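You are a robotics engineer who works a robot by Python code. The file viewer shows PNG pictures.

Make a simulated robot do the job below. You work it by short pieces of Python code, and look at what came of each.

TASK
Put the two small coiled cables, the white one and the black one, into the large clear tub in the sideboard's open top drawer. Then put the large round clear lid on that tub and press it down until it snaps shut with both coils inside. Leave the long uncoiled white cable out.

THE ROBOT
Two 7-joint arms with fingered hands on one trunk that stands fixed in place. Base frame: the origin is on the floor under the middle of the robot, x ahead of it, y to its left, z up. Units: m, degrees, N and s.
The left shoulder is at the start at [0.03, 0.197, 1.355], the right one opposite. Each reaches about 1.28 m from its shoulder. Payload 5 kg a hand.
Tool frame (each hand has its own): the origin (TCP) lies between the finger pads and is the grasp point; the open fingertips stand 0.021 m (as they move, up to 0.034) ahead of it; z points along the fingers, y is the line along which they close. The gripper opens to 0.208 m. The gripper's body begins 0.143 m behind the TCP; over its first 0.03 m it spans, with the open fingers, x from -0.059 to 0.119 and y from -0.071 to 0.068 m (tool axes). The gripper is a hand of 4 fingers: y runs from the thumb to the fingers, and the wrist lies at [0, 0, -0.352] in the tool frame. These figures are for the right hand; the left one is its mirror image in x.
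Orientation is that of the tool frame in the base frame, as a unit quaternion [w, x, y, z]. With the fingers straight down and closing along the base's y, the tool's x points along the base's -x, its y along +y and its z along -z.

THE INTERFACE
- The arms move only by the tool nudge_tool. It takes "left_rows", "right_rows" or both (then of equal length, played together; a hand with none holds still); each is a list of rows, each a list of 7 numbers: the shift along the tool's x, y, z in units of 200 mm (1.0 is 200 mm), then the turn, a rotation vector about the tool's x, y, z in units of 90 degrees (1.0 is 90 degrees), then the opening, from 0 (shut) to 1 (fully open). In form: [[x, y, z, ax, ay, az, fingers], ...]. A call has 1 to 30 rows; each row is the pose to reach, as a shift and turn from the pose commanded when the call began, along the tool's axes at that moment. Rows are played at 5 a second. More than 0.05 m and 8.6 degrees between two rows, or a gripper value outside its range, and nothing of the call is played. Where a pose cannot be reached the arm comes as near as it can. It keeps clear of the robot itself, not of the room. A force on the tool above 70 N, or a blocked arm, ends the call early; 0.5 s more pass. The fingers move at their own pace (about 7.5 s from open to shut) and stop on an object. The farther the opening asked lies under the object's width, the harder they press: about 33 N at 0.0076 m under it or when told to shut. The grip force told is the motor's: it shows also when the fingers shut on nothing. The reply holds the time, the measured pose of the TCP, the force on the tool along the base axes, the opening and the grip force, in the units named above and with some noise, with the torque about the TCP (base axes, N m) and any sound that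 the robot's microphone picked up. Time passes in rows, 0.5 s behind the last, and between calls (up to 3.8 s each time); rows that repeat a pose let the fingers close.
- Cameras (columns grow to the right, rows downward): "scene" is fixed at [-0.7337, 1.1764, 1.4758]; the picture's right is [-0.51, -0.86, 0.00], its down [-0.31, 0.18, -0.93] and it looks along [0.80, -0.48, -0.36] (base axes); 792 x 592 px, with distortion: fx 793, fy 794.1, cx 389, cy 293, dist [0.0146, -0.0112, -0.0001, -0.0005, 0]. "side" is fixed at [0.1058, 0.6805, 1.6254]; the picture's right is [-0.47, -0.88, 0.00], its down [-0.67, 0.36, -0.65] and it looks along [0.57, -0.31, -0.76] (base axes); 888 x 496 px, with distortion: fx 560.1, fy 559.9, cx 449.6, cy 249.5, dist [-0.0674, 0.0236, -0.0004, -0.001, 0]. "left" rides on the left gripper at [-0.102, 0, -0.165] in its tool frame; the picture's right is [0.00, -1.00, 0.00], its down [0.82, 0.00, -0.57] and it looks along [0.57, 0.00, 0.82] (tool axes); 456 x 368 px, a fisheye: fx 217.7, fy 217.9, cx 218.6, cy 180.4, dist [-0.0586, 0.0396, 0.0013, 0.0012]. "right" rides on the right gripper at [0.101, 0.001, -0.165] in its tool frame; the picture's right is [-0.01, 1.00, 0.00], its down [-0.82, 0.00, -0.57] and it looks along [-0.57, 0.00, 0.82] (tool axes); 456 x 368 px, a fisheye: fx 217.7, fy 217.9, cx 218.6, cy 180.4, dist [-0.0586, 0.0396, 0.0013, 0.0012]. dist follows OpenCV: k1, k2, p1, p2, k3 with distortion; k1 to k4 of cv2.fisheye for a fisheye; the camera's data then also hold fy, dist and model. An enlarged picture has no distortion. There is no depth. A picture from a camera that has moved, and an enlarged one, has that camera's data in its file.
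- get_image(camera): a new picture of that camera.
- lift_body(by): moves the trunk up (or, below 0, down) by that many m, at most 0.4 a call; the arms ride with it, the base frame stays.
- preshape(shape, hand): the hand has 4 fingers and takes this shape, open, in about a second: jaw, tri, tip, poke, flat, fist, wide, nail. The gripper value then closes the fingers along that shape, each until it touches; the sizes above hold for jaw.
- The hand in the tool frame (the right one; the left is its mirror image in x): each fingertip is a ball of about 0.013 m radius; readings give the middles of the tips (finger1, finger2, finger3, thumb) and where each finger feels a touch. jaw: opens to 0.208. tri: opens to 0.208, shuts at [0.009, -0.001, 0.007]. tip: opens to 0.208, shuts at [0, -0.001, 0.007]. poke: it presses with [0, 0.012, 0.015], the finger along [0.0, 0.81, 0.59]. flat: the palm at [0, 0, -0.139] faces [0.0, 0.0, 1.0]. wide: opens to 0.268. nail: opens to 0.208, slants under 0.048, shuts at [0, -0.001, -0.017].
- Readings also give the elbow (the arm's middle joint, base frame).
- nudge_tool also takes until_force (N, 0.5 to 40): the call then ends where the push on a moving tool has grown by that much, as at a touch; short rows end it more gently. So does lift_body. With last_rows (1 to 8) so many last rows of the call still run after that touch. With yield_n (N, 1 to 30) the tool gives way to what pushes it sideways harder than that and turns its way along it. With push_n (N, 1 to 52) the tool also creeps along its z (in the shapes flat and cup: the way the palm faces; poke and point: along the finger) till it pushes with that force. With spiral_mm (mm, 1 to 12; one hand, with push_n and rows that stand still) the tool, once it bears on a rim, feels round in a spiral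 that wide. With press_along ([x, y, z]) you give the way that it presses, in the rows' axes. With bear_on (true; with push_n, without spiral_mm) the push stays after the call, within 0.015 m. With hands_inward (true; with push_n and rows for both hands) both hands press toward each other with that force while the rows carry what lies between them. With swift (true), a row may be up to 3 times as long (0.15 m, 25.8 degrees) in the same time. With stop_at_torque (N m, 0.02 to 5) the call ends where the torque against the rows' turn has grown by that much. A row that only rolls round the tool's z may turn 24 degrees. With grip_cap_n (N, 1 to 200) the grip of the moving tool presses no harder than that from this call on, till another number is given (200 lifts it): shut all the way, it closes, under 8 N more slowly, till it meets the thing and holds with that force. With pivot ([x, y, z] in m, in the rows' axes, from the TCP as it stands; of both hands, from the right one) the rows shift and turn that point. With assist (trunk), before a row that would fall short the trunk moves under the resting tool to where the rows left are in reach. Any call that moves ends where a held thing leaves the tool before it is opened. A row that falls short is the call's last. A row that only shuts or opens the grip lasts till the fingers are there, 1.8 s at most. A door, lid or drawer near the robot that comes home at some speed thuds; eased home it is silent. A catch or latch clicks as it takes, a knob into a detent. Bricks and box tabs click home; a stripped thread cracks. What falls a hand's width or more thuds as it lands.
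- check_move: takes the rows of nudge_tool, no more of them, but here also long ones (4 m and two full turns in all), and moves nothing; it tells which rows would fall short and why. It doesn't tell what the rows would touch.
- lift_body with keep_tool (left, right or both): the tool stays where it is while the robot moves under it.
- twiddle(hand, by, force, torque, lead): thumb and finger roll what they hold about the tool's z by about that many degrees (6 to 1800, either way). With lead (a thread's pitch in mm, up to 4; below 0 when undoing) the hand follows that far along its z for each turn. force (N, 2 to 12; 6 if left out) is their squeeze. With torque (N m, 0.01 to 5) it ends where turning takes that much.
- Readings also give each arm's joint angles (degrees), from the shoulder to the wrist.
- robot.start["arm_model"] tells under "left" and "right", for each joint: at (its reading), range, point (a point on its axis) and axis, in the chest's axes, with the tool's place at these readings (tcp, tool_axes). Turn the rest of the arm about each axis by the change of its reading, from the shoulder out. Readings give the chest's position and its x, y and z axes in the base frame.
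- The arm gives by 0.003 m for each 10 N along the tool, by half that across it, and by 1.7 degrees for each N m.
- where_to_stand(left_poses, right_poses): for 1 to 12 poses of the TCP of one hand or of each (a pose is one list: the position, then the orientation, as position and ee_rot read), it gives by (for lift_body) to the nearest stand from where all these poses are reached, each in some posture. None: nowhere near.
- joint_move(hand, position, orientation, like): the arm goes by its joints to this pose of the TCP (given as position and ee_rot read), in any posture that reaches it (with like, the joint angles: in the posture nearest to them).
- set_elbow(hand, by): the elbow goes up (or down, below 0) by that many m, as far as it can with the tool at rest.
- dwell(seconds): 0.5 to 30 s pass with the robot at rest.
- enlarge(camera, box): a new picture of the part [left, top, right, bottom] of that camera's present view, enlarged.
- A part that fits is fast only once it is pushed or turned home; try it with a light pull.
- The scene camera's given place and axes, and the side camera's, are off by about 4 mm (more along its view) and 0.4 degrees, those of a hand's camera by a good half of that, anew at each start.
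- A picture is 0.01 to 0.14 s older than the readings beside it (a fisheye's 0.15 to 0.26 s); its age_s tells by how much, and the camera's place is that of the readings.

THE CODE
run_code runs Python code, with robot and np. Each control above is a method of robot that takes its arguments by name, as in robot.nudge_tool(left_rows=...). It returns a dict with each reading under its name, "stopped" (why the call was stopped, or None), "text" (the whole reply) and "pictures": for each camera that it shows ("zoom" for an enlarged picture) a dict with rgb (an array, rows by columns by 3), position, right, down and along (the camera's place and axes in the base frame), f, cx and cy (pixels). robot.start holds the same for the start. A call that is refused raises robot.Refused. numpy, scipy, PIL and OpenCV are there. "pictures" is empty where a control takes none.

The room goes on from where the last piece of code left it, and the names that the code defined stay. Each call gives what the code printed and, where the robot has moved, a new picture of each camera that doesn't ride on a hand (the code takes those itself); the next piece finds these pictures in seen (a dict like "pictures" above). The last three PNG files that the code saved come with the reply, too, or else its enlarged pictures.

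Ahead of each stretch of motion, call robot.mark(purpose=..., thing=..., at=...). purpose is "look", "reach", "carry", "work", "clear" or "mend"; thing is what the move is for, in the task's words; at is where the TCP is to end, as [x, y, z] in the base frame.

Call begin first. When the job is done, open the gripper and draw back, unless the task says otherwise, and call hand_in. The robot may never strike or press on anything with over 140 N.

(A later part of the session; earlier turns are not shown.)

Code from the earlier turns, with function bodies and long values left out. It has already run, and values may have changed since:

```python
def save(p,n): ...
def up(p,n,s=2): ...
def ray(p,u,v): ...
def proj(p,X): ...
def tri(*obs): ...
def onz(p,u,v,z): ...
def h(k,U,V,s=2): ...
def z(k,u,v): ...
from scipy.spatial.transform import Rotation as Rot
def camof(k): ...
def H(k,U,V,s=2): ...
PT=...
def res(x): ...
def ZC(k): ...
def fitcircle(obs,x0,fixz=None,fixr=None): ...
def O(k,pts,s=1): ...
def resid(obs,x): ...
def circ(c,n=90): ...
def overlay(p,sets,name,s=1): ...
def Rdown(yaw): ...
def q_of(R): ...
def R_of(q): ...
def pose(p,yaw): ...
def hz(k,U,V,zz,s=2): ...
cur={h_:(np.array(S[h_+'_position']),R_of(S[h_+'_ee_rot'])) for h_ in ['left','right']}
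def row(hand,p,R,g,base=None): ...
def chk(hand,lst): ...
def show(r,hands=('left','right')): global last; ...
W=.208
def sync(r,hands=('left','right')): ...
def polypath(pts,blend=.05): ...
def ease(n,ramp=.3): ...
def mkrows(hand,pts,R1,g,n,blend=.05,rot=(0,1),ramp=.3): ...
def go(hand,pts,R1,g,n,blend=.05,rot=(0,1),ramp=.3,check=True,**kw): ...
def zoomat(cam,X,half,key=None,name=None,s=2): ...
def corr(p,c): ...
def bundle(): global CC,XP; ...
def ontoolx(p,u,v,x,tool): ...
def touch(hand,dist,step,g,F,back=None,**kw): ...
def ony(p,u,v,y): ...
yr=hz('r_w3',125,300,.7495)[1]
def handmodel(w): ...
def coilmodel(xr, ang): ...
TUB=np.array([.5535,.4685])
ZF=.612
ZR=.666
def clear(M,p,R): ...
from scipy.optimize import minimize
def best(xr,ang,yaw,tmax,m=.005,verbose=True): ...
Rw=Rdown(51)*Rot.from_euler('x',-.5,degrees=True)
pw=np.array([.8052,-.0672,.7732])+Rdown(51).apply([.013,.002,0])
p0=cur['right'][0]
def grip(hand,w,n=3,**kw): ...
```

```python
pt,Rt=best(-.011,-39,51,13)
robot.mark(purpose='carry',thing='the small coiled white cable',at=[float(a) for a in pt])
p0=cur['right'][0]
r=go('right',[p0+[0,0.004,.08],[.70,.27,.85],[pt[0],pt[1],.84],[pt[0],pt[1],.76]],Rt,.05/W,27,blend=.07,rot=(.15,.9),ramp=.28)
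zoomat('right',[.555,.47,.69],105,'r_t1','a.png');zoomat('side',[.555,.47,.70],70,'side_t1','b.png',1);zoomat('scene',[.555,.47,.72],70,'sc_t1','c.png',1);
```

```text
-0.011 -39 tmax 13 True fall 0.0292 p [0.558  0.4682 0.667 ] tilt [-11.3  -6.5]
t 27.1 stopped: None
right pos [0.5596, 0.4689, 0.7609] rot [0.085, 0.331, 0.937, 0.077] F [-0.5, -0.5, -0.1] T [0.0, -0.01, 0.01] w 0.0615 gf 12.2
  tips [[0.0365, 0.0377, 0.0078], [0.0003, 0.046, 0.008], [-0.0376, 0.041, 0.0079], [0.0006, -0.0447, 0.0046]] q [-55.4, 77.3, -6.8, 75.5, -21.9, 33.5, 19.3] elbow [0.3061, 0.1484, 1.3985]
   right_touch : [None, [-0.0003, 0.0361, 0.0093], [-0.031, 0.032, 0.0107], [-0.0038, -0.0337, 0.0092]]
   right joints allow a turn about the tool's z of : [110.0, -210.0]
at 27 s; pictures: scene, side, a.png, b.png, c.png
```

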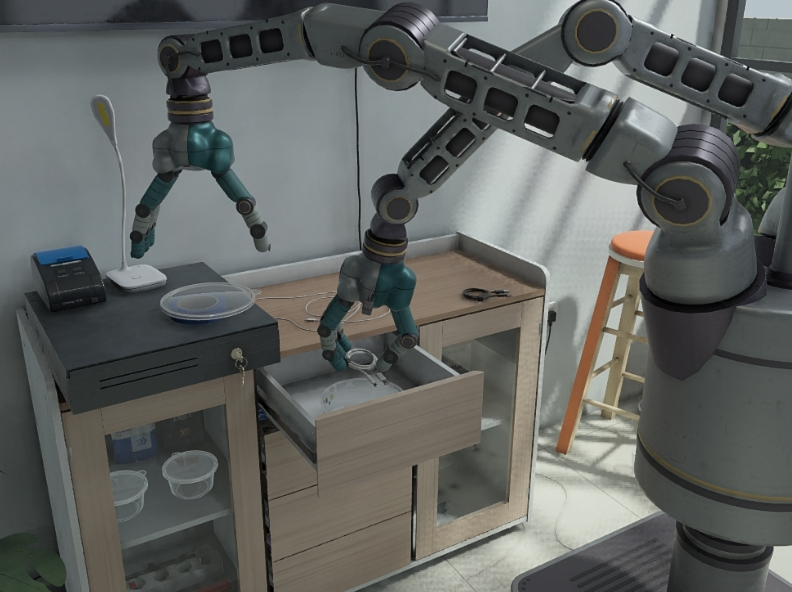

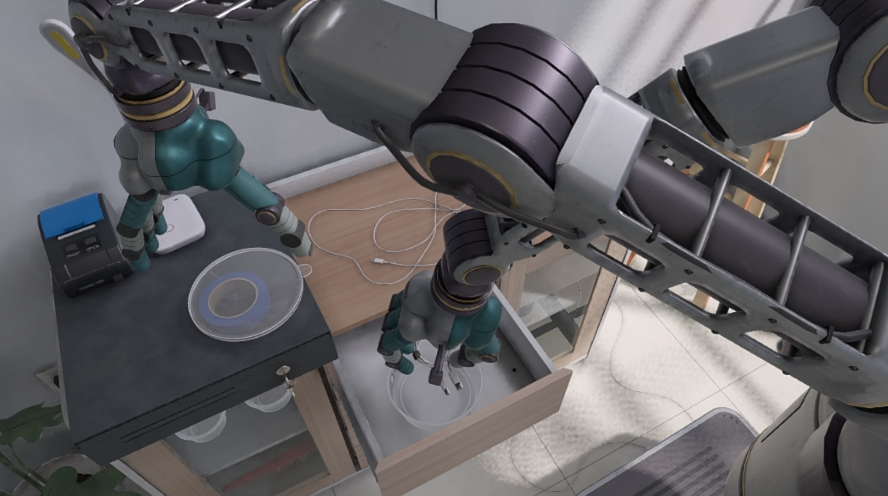

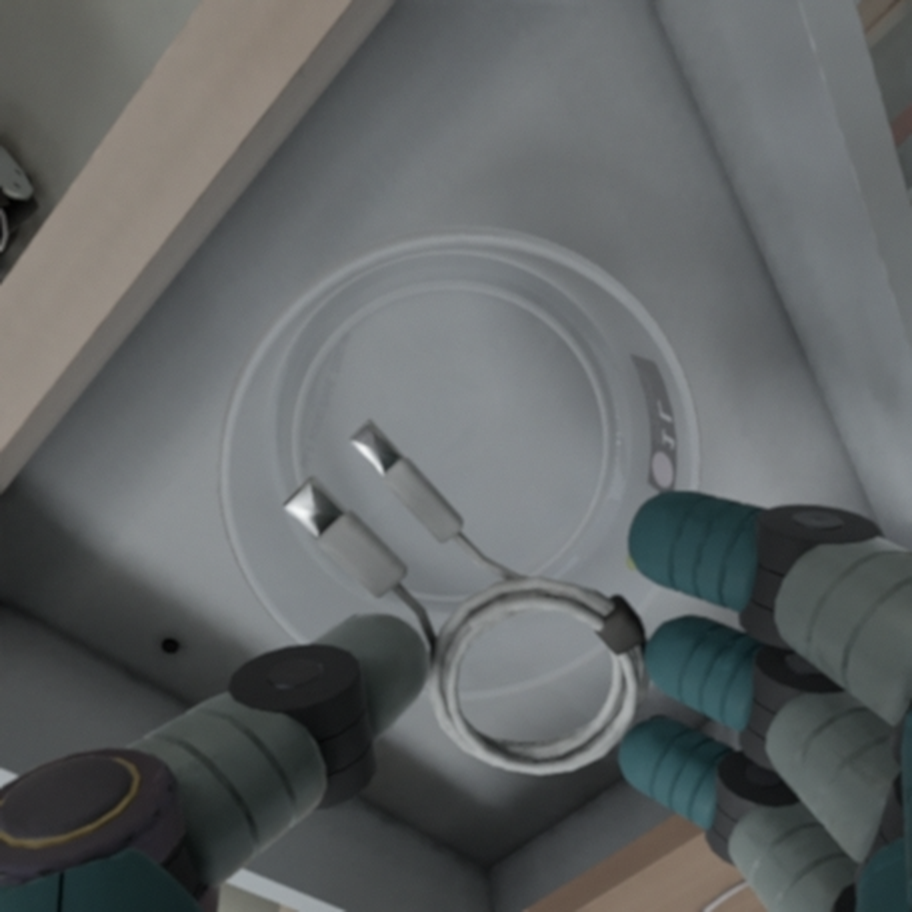

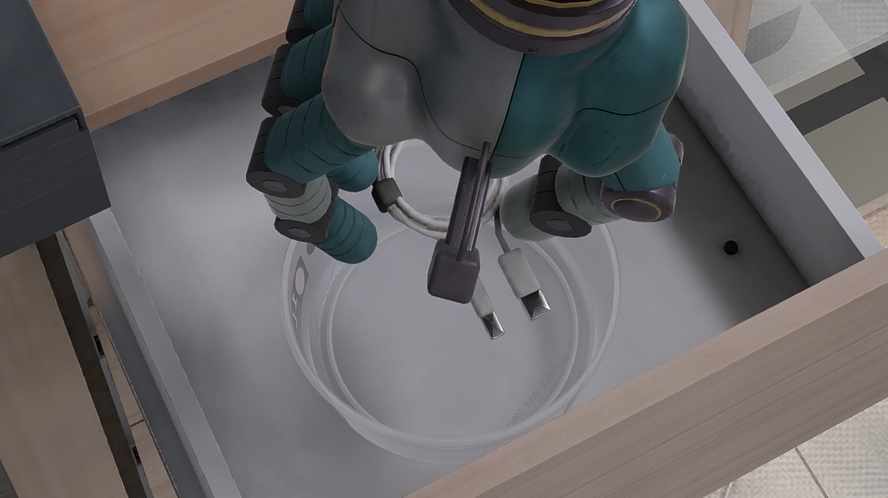

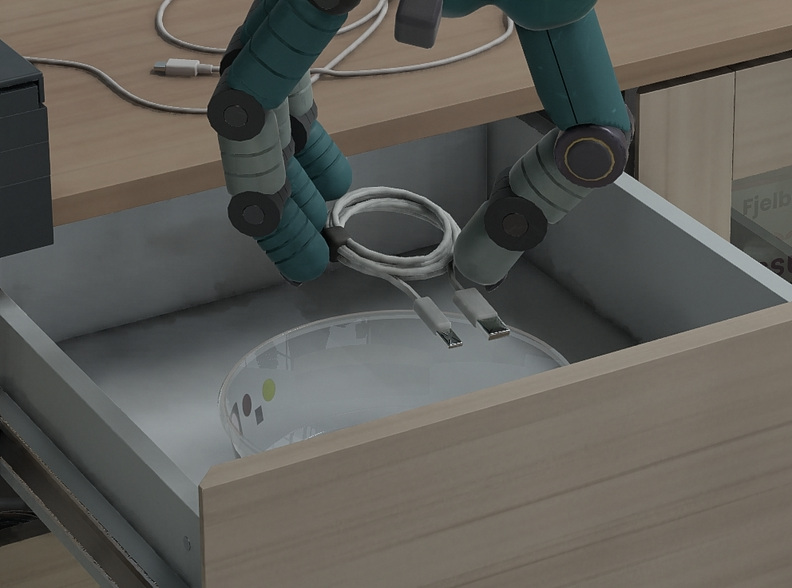

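```python
PT['hole'].append(H('r_t1',170,646))
rt=O('r_t1',[(470,228),(220,470),(701,470),(290,300),(640,302),(270,617),(500,699)],2)
tubobs=O('l_tub',[(380,236),(207,470),(534,425),(362,663)],2)+O('l_tub2',[(107,370),(697,300),(375,727),(175,100),(640,90)],2)+O('side_tub2',[(895,59),(430,475),(1343,465),(560,185),(1230,200)],2)+O('sc_tub2',[(400,165),(138,296),(580,198),(220,203)])
print(fitcircle(tubobs+rt,[.55,.47,.665,.09]),fitcircle(rt,[.55,.47,.665,.09],fixz=.665))
def totool(X,tool): return tool[1].inv().apply(np.array(X)-tool[0]).round(4)
for n,o in [('A',[H('r_t1',297,492),('side_t1',540,316),('sc_t1',498,333)]),('C',[H('r_t1',360,428),('side_t1',497,335),('sc_t1',455,344)])]:
    X,e=tri(*[(ZC(k),u,v) for k,u,v in o]);print(n,X,e,totool(X,cur['right']),'radius in tub',np.hypot(*(X[:2]-TUB)))
print(coilmodel(-.011,-39)[-2:])
```

```text
(array([0.5531, 0.4699, 0.6673, 0.0902]), 0.00089) (array([0.5551, 0.4701, 0.6649, 0.0916]), 0.00043)
A [0.4884 0.4521 0.7254] [0.0006, 0.0006, 0.0002] [ 0.0478 -0.0632  0.0181] radius in tub 0.06713397053653239
C [0.4885 0.4761 0.7261] [0.0009, 0.0006, 0.0004] [ 0.0628 -0.0446  0.0196] radius in tub 0.06544279945112373
[[ 0.04591325 -0.06896236  0.019       0.003     ]
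 [ 0.06731015 -0.04253939  0.019       0.003     ]]
at 27 s; pictures: none, as the robot has not moved
```

```python
TUB=np.array([.554,.470]);ZR=.667
def bestpos(xr,ang,R,w=.075,m=.004,zmin=0):
    M=np.vstack([handmodel(w),coilmodel(xr,ang)])
    s=minimize(lambda x:x[2],[0,0,1],method='SLSQP',constraints=[{'type':'ineq','fun':lambda x:100*(clear(M,np.r_[TUB,.68]+x*.01,R)-m)}])
    return np.r_[TUB,.68]+s.x*.01
pt=bestpos(-.011,-39,Rt);print(pt)
assert .645<pt[2]<.67
robot.mark(purpose='carry',thing='the small coiled white cable',at=[float(a) for a in pt])
r=go('right',[pt],Rt,.05/W,8,ramp=.45)
zoomat('right',[.555,.47,.65],105,'r_t2','a.png');zoomat('side',[.555,.47,.68],70,'side_t2','b.png',1);
```

```text
[0.55914191 0.46881381 0.65886693]
t 29.0 stopped: None
right pos [0.5585, 0.4693, 0.6576] rot [0.086, 0.33, 0.937, 0.072] F [-0.1, 0.4, -1.0] T [0.01, 0.01, 0.01] w 0.0615 gf 11.8
  tips [[0.0365, 0.0377, 0.0078], [0.0003, 0.046, 0.008], [-0.0376, 0.041, 0.0079], [0.0003, -0.0455, 0.0055]] q [-54.7, 87.1, -8.2, 70.1, -22.2, 29.7, 20.6] elbow [0.3125, 0.1736, 1.3166]
   right_touch : [None, [0.0, 0.036, 0.01], [-0.0309, 0.0321, 0.0093], [-0.0037, -0.0341, 0.0093]]
   right joints allow a turn about the tool's z of : [100.0, -210.0]
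at 29 s; pictures: scene, side, a.png, b.png
```

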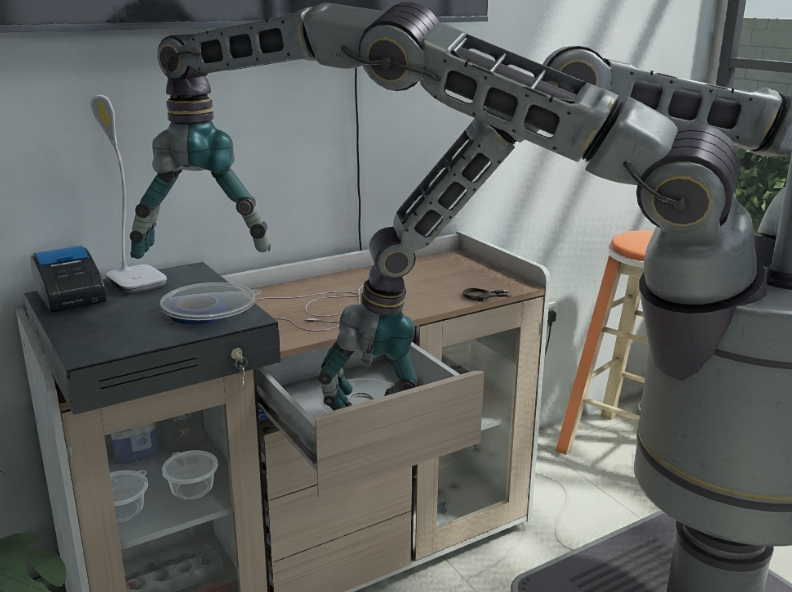

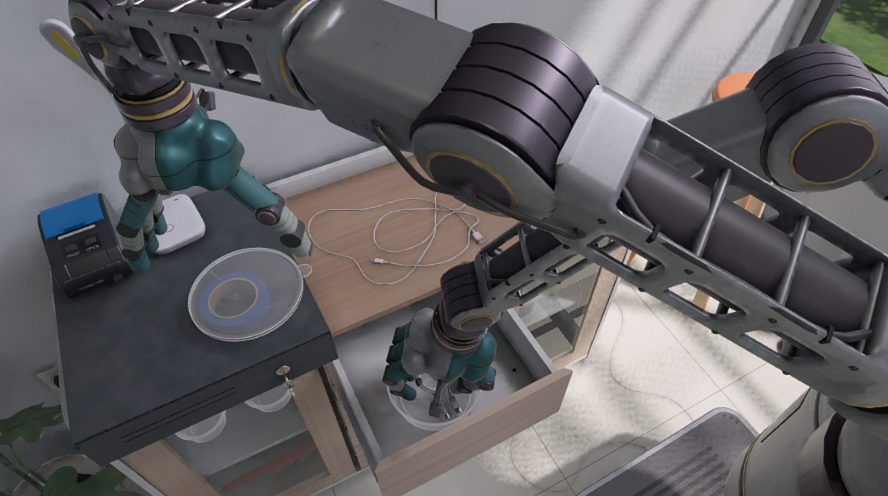

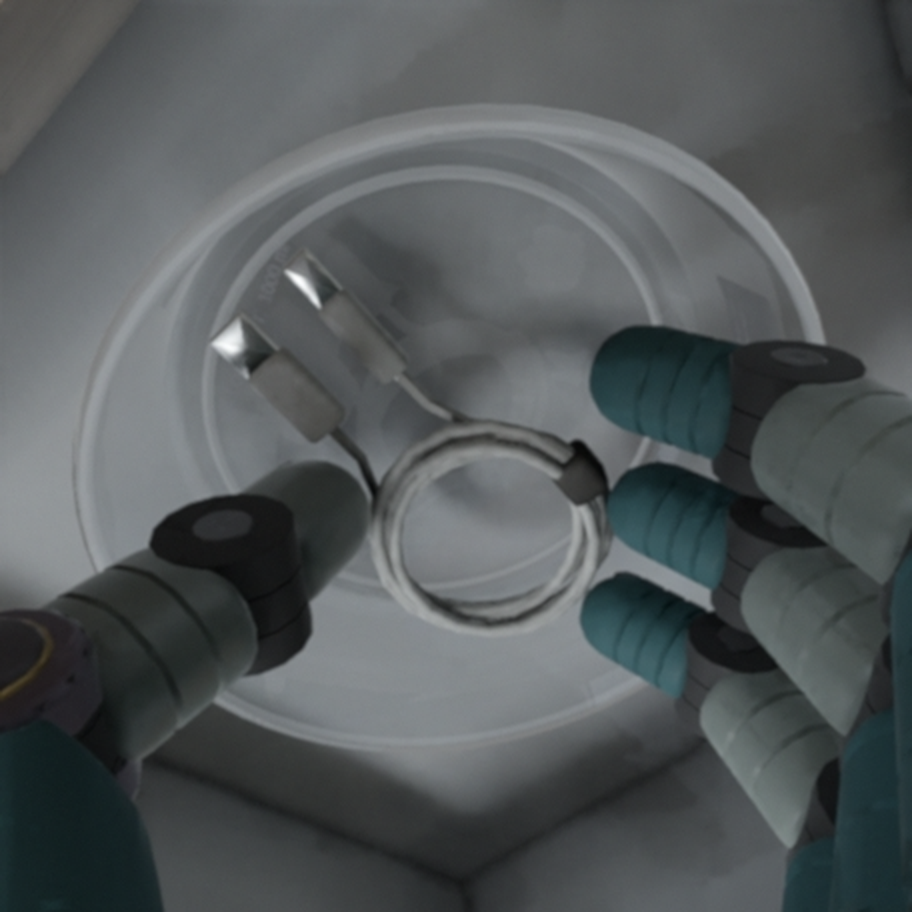

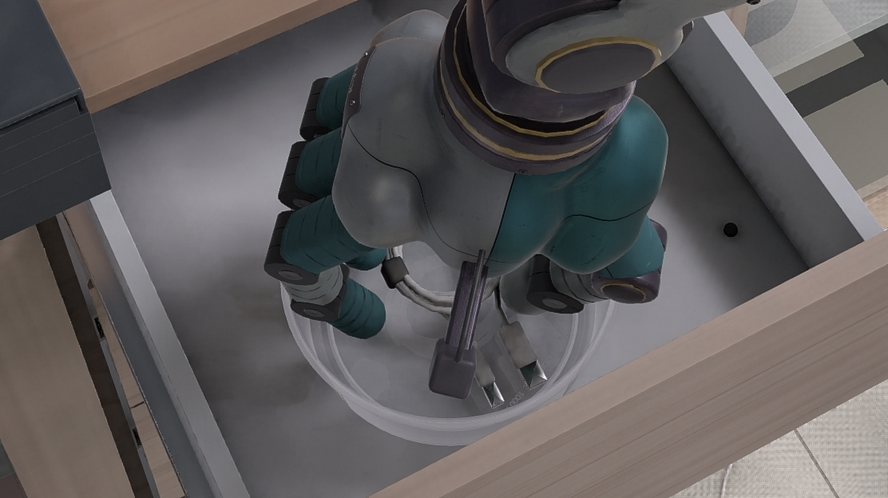

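```python
robot.mark(purpose='clear',thing='the small coiled white cable',at=[float(a) for a in cur['right'][0]])
r=grip('right',.074,1)
zoomat('right',[.555,.47,.65],105,'r_t3','a.png')
if r.get('right_touch') is None or not any(r['right_touch']):
    Rb=Rdown(19)
    pb=np.array([.7325,.0478,.7735])+Rb.apply([-.012,.001,0]);print(pb)
    robot.mark(purpose='reach',thing='the small coiled black cable',at=[float(a) for a in pb])
    p0=cur['right'][0]
    r=go('right',[[p0[0],p0[1],.84],[pb[0],pb[1],.86],[pb[0],pb[1],.815]],Rb,[.074/W]*7+[.086/W]*15,22,blend=.07,rot=(.17,.92),ramp=.28)
    zoomat('right',[.73,.03,.755],85,'r_b1','b.png');zoomat('side',[.555,.47,.65],60,'side_t3','c.png',1);
```

```text
t 30.1 stopped: None
right pos [0.5595, 0.4685, 0.6583] rot [0.087, 0.33, 0.937, 0.072] F [0.3, 0.9, 0.3] T [0.01, -0.01, -0.02] w 0.0725 gf 0.0
  tips [[0.037, 0.0475, 0.008], [-0.0002, 0.0501, 0.0087], [-0.0362, 0.0488, 0.0086], [-0.0001, -0.0521, 0.006]] q [-54.7, 87.1, -8.2, 70.1, -22.2, 29.6, 20.7] elbow [0.3124, 0.1747, 1.3216]
   left_mean force : [-0.01, 0.09, 0.14]
   right_mean force : [0.2, 0.07, -0.08]
   right joints allow a turn about the tool's z of : [100.0, -210.0]
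[0.73735234 0.03677935 0.7735    ]
t 34.9 stopped: None
right pos [0.7339, 0.0356, 0.8135] rot [-0.003, 0.582, 0.813, -0.002] F [-0.3, 0.5, 0.1] T [0.0, -0.02, -0.03] w 0.0852 gf 0.0
  tips [[0.0365, 0.0553, 0.0076], [0.0005, 0.0561, 0.0088], [-0.0369, 0.0556, 0.0083], [0.0, -0.0575, 0.0056]] q [-23.5, 58.7, -11.2, 85.0, -13.7, 43.7, 8.8] elbow [0.4299, -0.1169, 1.4609]
   right joints allow a turn about the tool's z of : [210.0, -210.0]
at 35 s; pictures: scene, side, a.png, b.png, c.png
```

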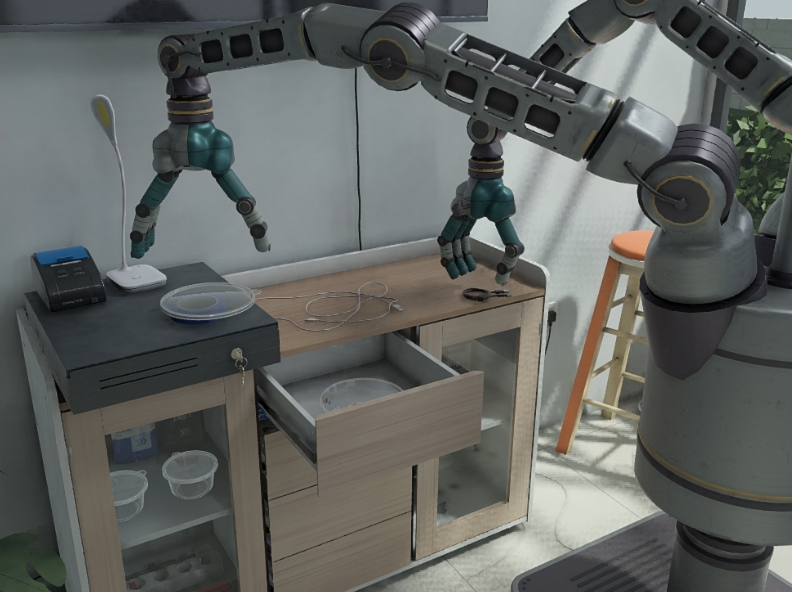

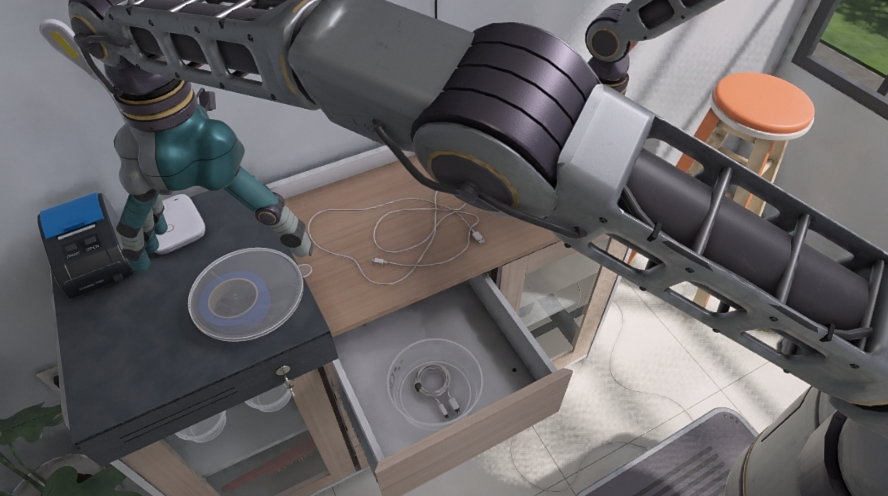

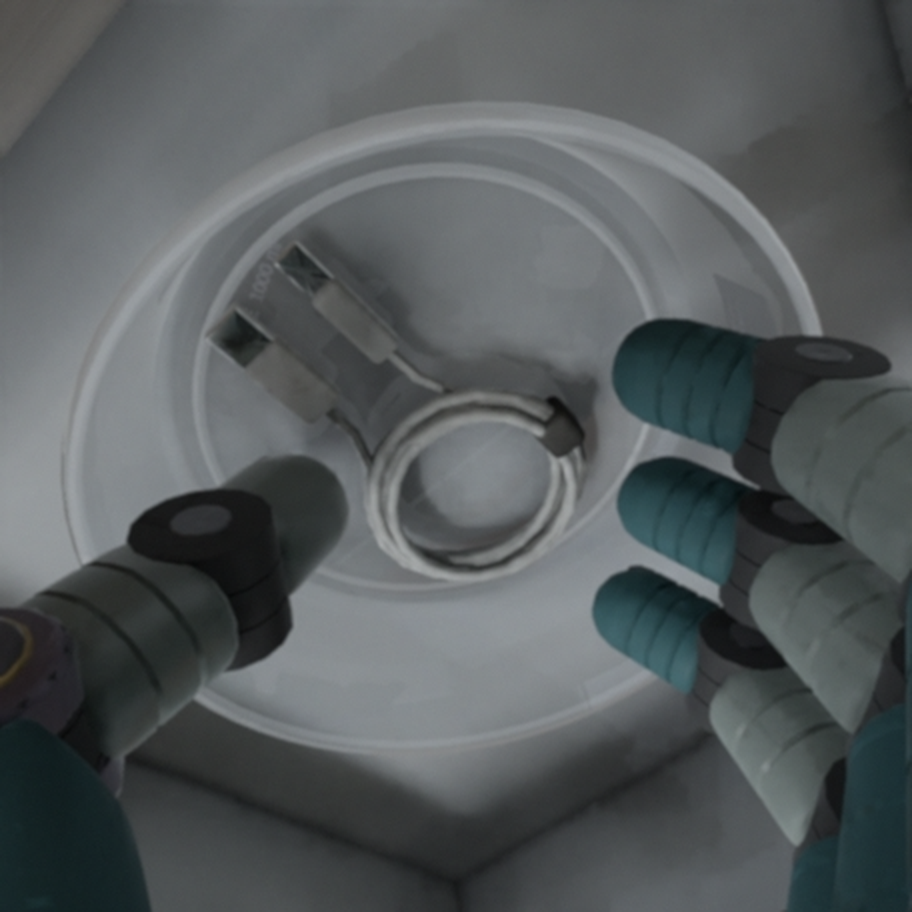

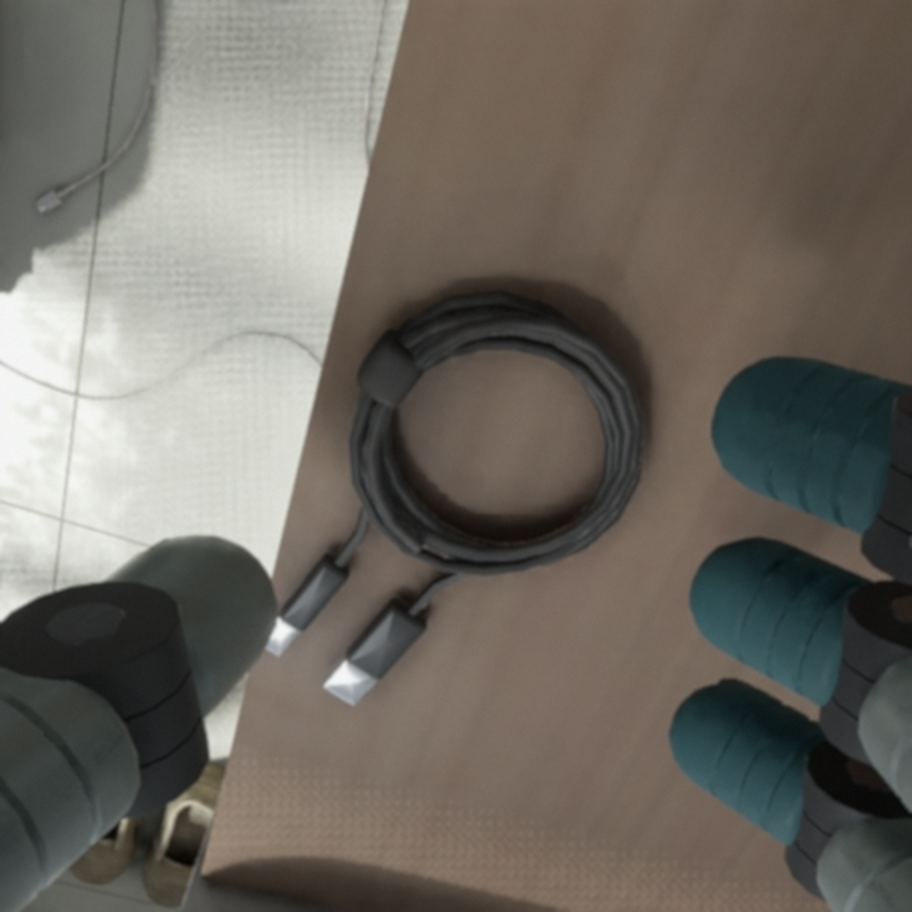

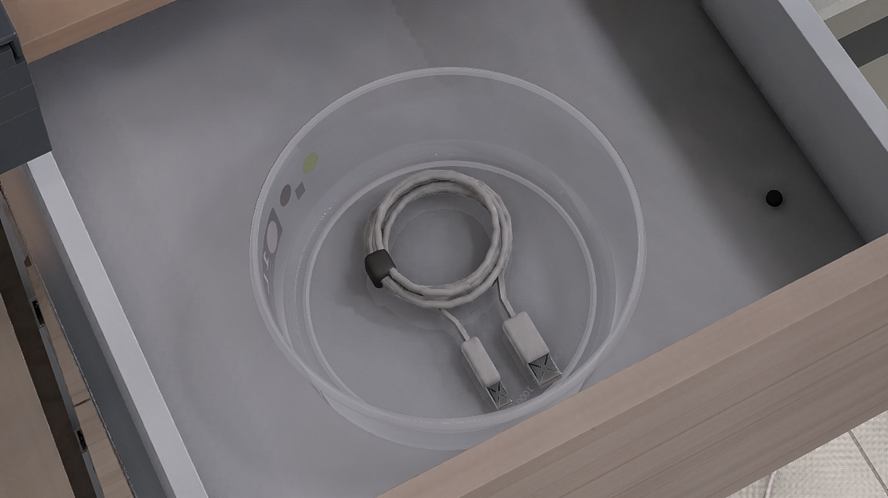

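```python
cb,e=fitcircle(O('r_b1',[(349,450),(495,291),(642,445),(490,574),(602,343),(603,533),(392,540)],2),[.73,.05,.757,.037],fixz=.756);print(cb,e)
assert np.hypot(cb[0]-.7325,cb[1]-.0478)<.006
pb=np.array([(cb[0]+.7325)/2,(cb[1]+.0478)/2,.7735])+Rb.apply([-.012,.001,0]);print(pb)
robot.mark(purpose='reach',thing='the small coiled black cable',at=[float(a) for a in pb])
r=go('right',[pb],Rb,.082/W,6,ramp=.5)
zoomat('right',[.73,.03,.755],90,'r_b2','a.png');zoomat('scene',[.73,.04,.78],45,'sc_b2','b.png',1);
```

```text
[0.7317 0.0488 0.7651 0.0355] 0.00057
[0.73695234 0.03727935 0.7735    ]
t 36.5 stopped: None
right pos [0.7368, 0.0374, 0.7753] rot [0.002, 0.582, 0.813, 0.002] F [0.2, 0.4, -0.3] T [-0.02, 0.0, -0.02] w 0.0815 gf 0.1
  tips [[0.0367, 0.0542, 0.0081], [0.0002, 0.0542, 0.0091], [-0.0368, 0.0535, 0.0084], [0.0, -0.0565, 0.0054]] q [-22.8, 62.0, -11.5, 84.3, -13.9, 40.4, 9.1] elbow [0.4391, -0.107, 1.4368]
   right joints allow a turn about the tool's z of : [210.0, -210.0]
at 37 s; pictures: scene, side, a.png, b.png
```

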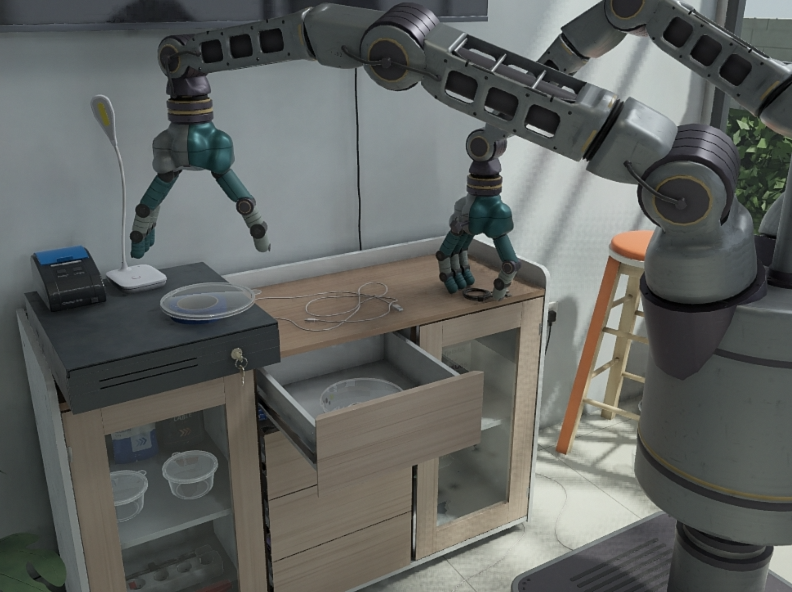

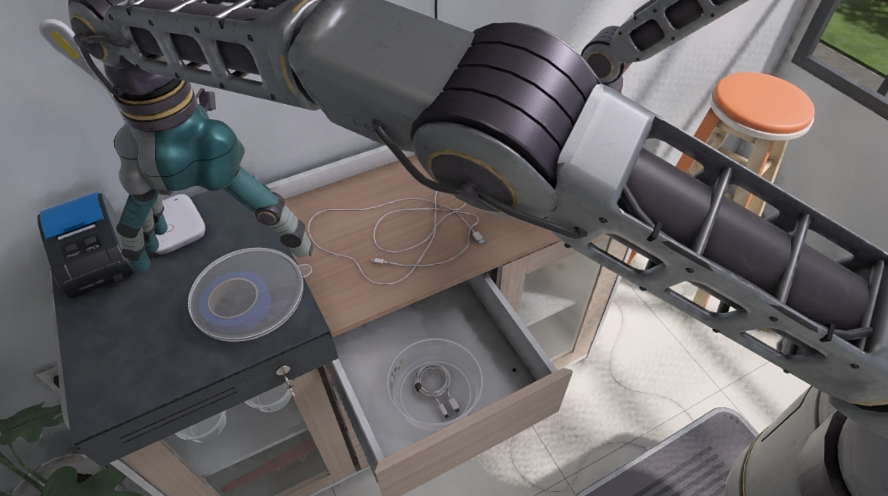

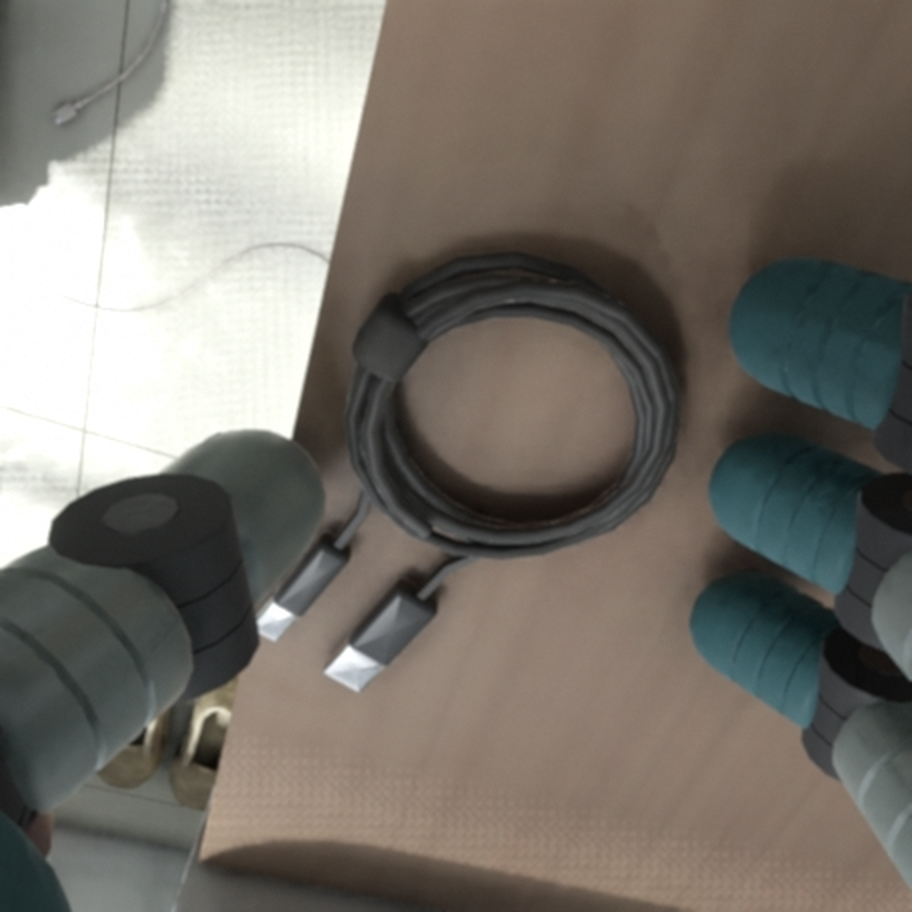

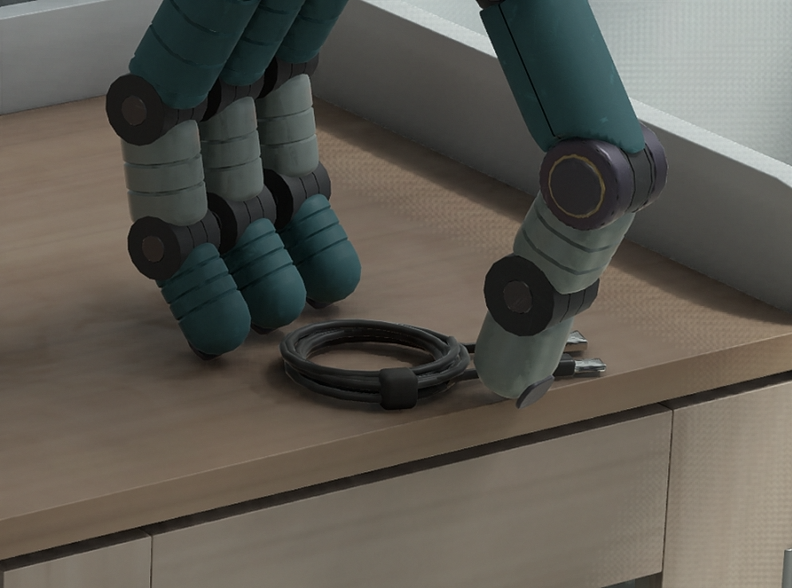

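```python
r=robot.nudge_tool(right_rows=[[0,0,.0012/.2,0,0,0,.078/W],[0,0,.0012/.2,0,0,0,.05/W]],grip_cap_n=12);sync(r);show(r,['right'])
zoomat('right',[.73,.03,.755],90,'r_b3','a.png');
```

```text
t 37.8 stopped: None
right pos [0.7363, 0.0383, 0.7743] rot [0.002, 0.582, 0.813, 0.002] F [0.3, -0.1, 0.1] T [-0.02, -0.03, -0.02] w 0.06 gf 10.4
  tips [[0.0372, 0.0407, 0.0074], [-0.0001, 0.0468, 0.009], [-0.0368, 0.0391, 0.0079], [-0.0005, -0.045, 0.0064]] q [-22.8, 62.0, -11.5, 84.2, -13.9, 40.4, 9.1] elbow [0.4416, -0.1095, 1.439]
   right_touch : [[0.0306, 0.0311, 0.0095], [0.0014, 0.0368, 0.0099], None, [0.0006, -0.034, 0.0107]]
   right joints allow a turn about the tool's z of : [210.0, -210.0]
at 38 s; pictures: scene, side, a.png
```

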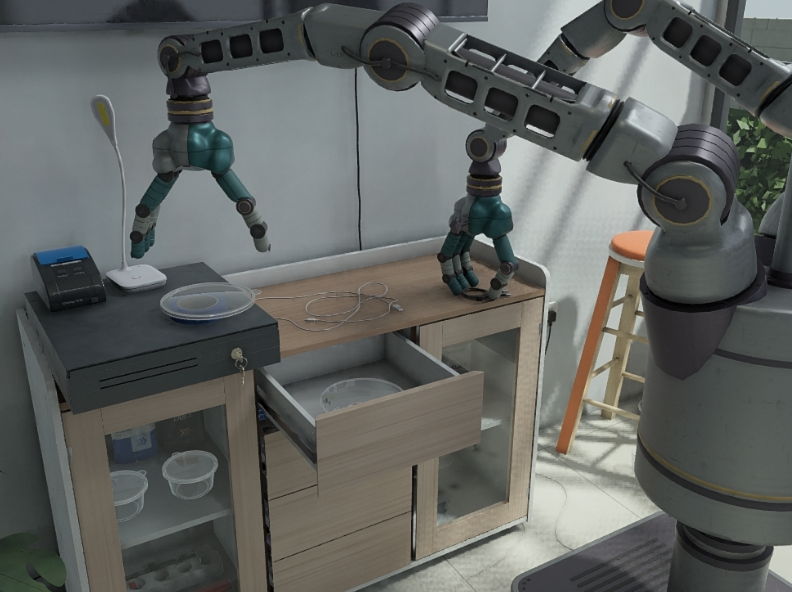

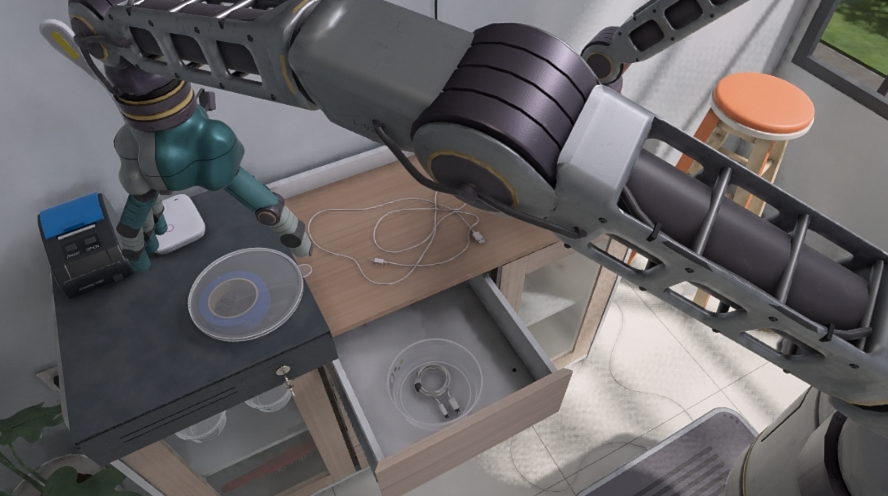

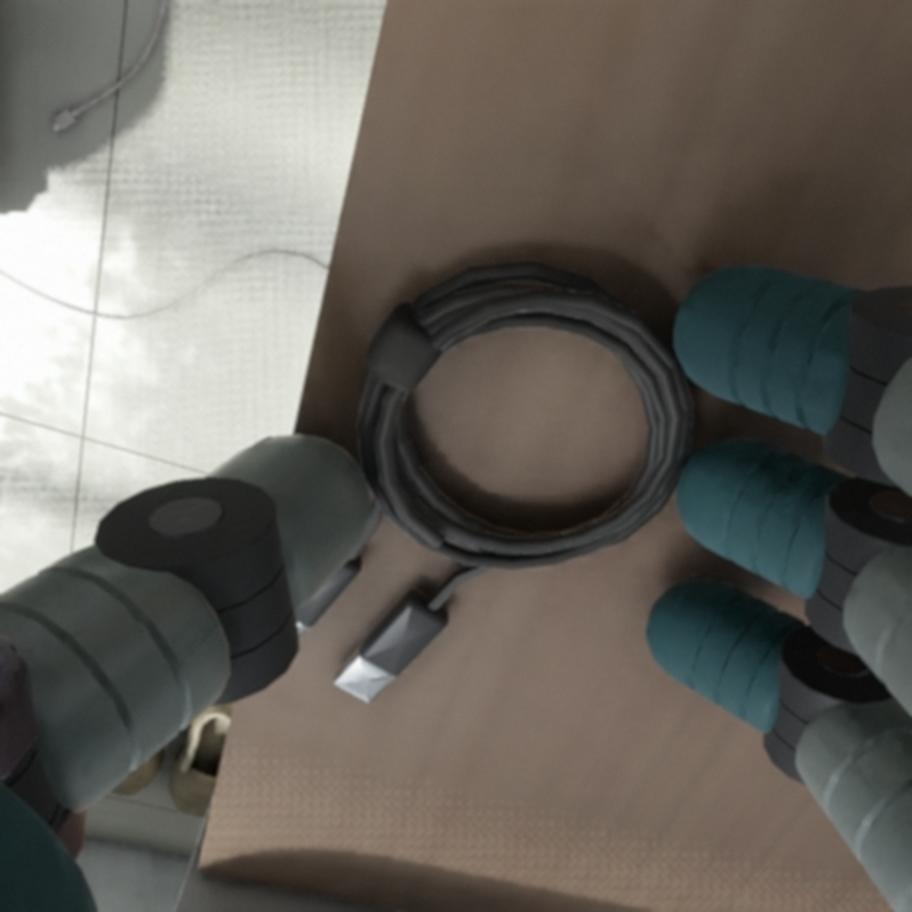

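```python
Rt2=Rdown(51)*Rot.from_rotvec(np.radians([-10,4,0]))
pt=bestpos(.012,-141,Rt2,w=.074);pt[2]=max(pt[2],.661);print(pt,Rt2.apply(coilmodel(.012,-141)[:24,:3]).mean(0)+pt,(Rt2.apply(coilmodel(.012,-141)[:,:3])+pt)[:,2].min())
robot.mark(purpose='carry',thing='the small coiled black cable',at=[float(a) for a in pt])
p0=cur['right'][0]
r=go('right',[p0+[0,0,.075],[.71,.27,.85],[pt[0],pt[1],.84],[pt[0],pt[1],.75]],Rt2,.05/W,24,blend=.07,rot=(.15,.85),ramp=.28)
zoomat('right',[.555,.47,.69],105,'r_t4');zoomat('side',[.555,.47,.70],70,'side_t4','b.png',1)
overlay(ZC('r_t4'),[circ([.554,.47,.667,.0902]),cur['right'][1].apply(coilmodel(.012,-141)[:,:3])+cur['right'][0]],'a.png',2)
```

```text
[0.55375002 0.47458104 0.66137682] [0.54471591 0.48433115 0.64533562] 0.6276289797692097
t 43.1 stopped: None
right pos [0.5545, 0.4728, 0.7472] rot [-0.003, 0.332, 0.939, 0.094] F [-0.3, 0.9, -1.0] T [0.03, -0.04, 0.02] w 0.0584 gf 11.8
  tips [[0.0372, 0.0407, 0.0074], [-0.0001, 0.0468, 0.009], [-0.037, 0.0361, 0.0072], [-0.0005, -0.045, 0.0064]] q [-46.5, 77.7, 0.2, 73.4, -16.7, 34.5, 9.1] elbow [0.3588, 0.1094, 1.3794]
   right_touch : [[0.0309, 0.0314, 0.0095], [0.001, 0.0371, 0.0105], None, [0.0006, -0.0332, 0.0099]]
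   right joints allow a turn about the tool's z of : [200.0, -210.0]
at 43 s; pictures: scene, side, b.png, a.png
```

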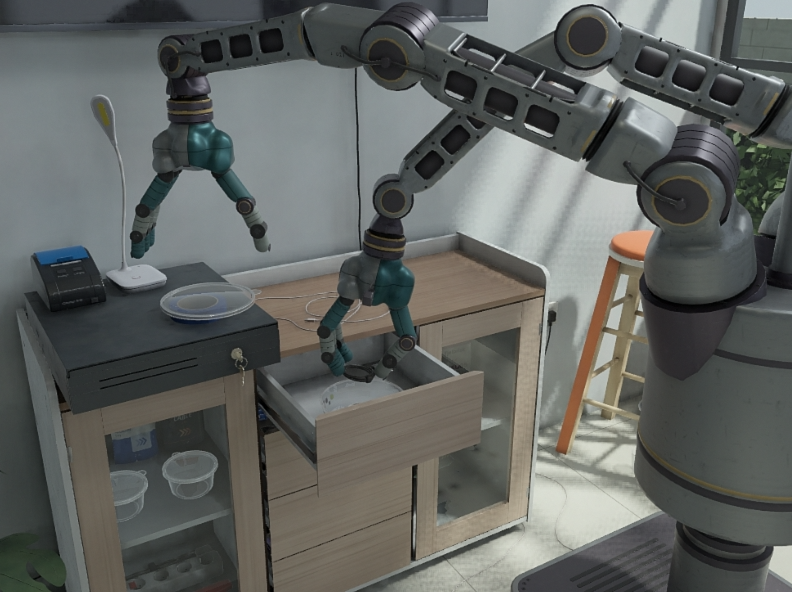

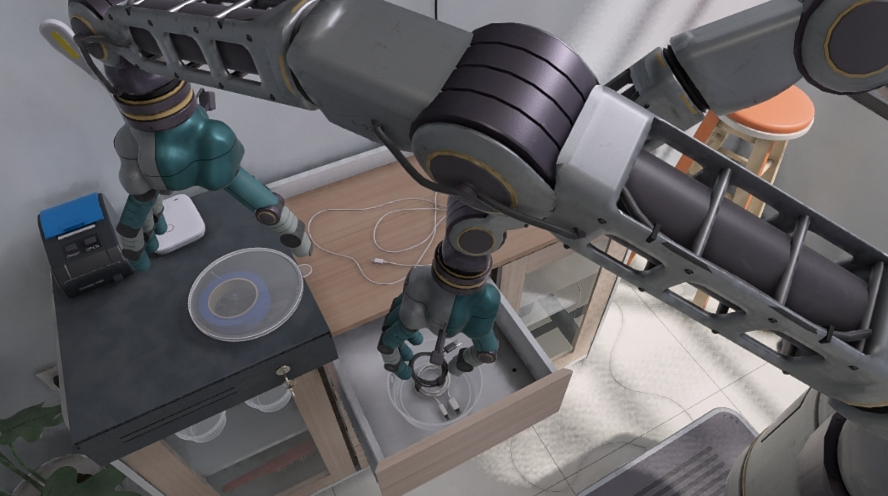

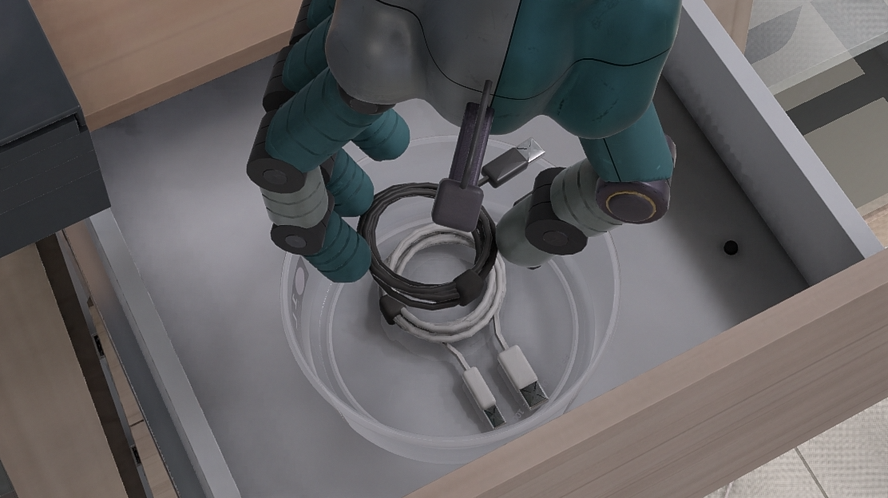

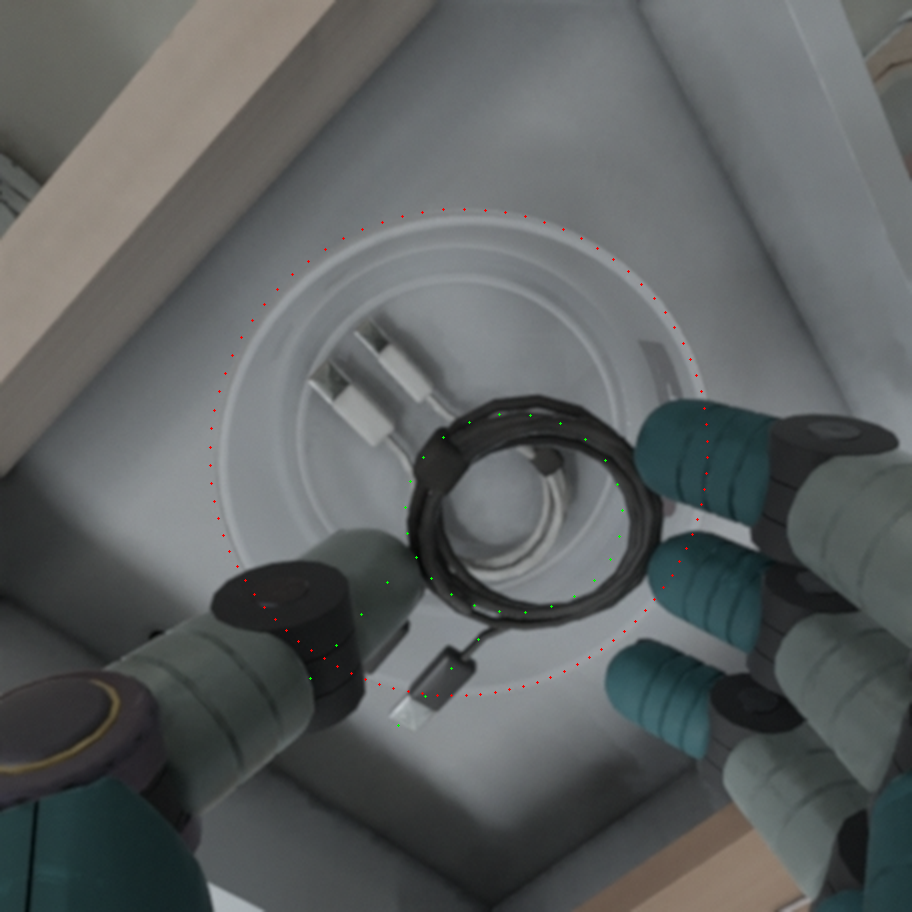

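```python
r=go('right',[pt+[.001,0,0]],Rt2,.05/W,8,ramp=.45)
zoomat('right',[.555,.47,.65],105,'r_t5','a.png');zoomat('side',[.555,.47,.68],70,'side_t5','b.png',1);
```

```text
t 45.1 stopped: None
right pos [0.5547, 0.475, 0.6617] rot [-0.003, 0.332, 0.939, 0.094] F [-0.1, 1.0, -1.3] T [0.01, -0.02, -0.01] w 0.0584 gf 12.2
  tips [[0.0372, 0.0407, 0.0074], [-0.0001, 0.0468, 0.009], [-0.037, 0.0361, 0.0072], [-0.0005, -0.045, 0.0064]] q [-45.4, 85.7, -0.5, 69.0, -17.1, 30.8, 8.8] elbow [0.3671, 0.1278, 1.3173]
   right_touch : [[0.0311, 0.0319, 0.0104], [0.0015, 0.037, 0.0104], None, [0.0018, -0.0328, 0.0101]]
   right joints allow a turn about the tool's z of : [190.0, -200.0]
at 45 s; pictures: scene, side, a.png, b.png
```

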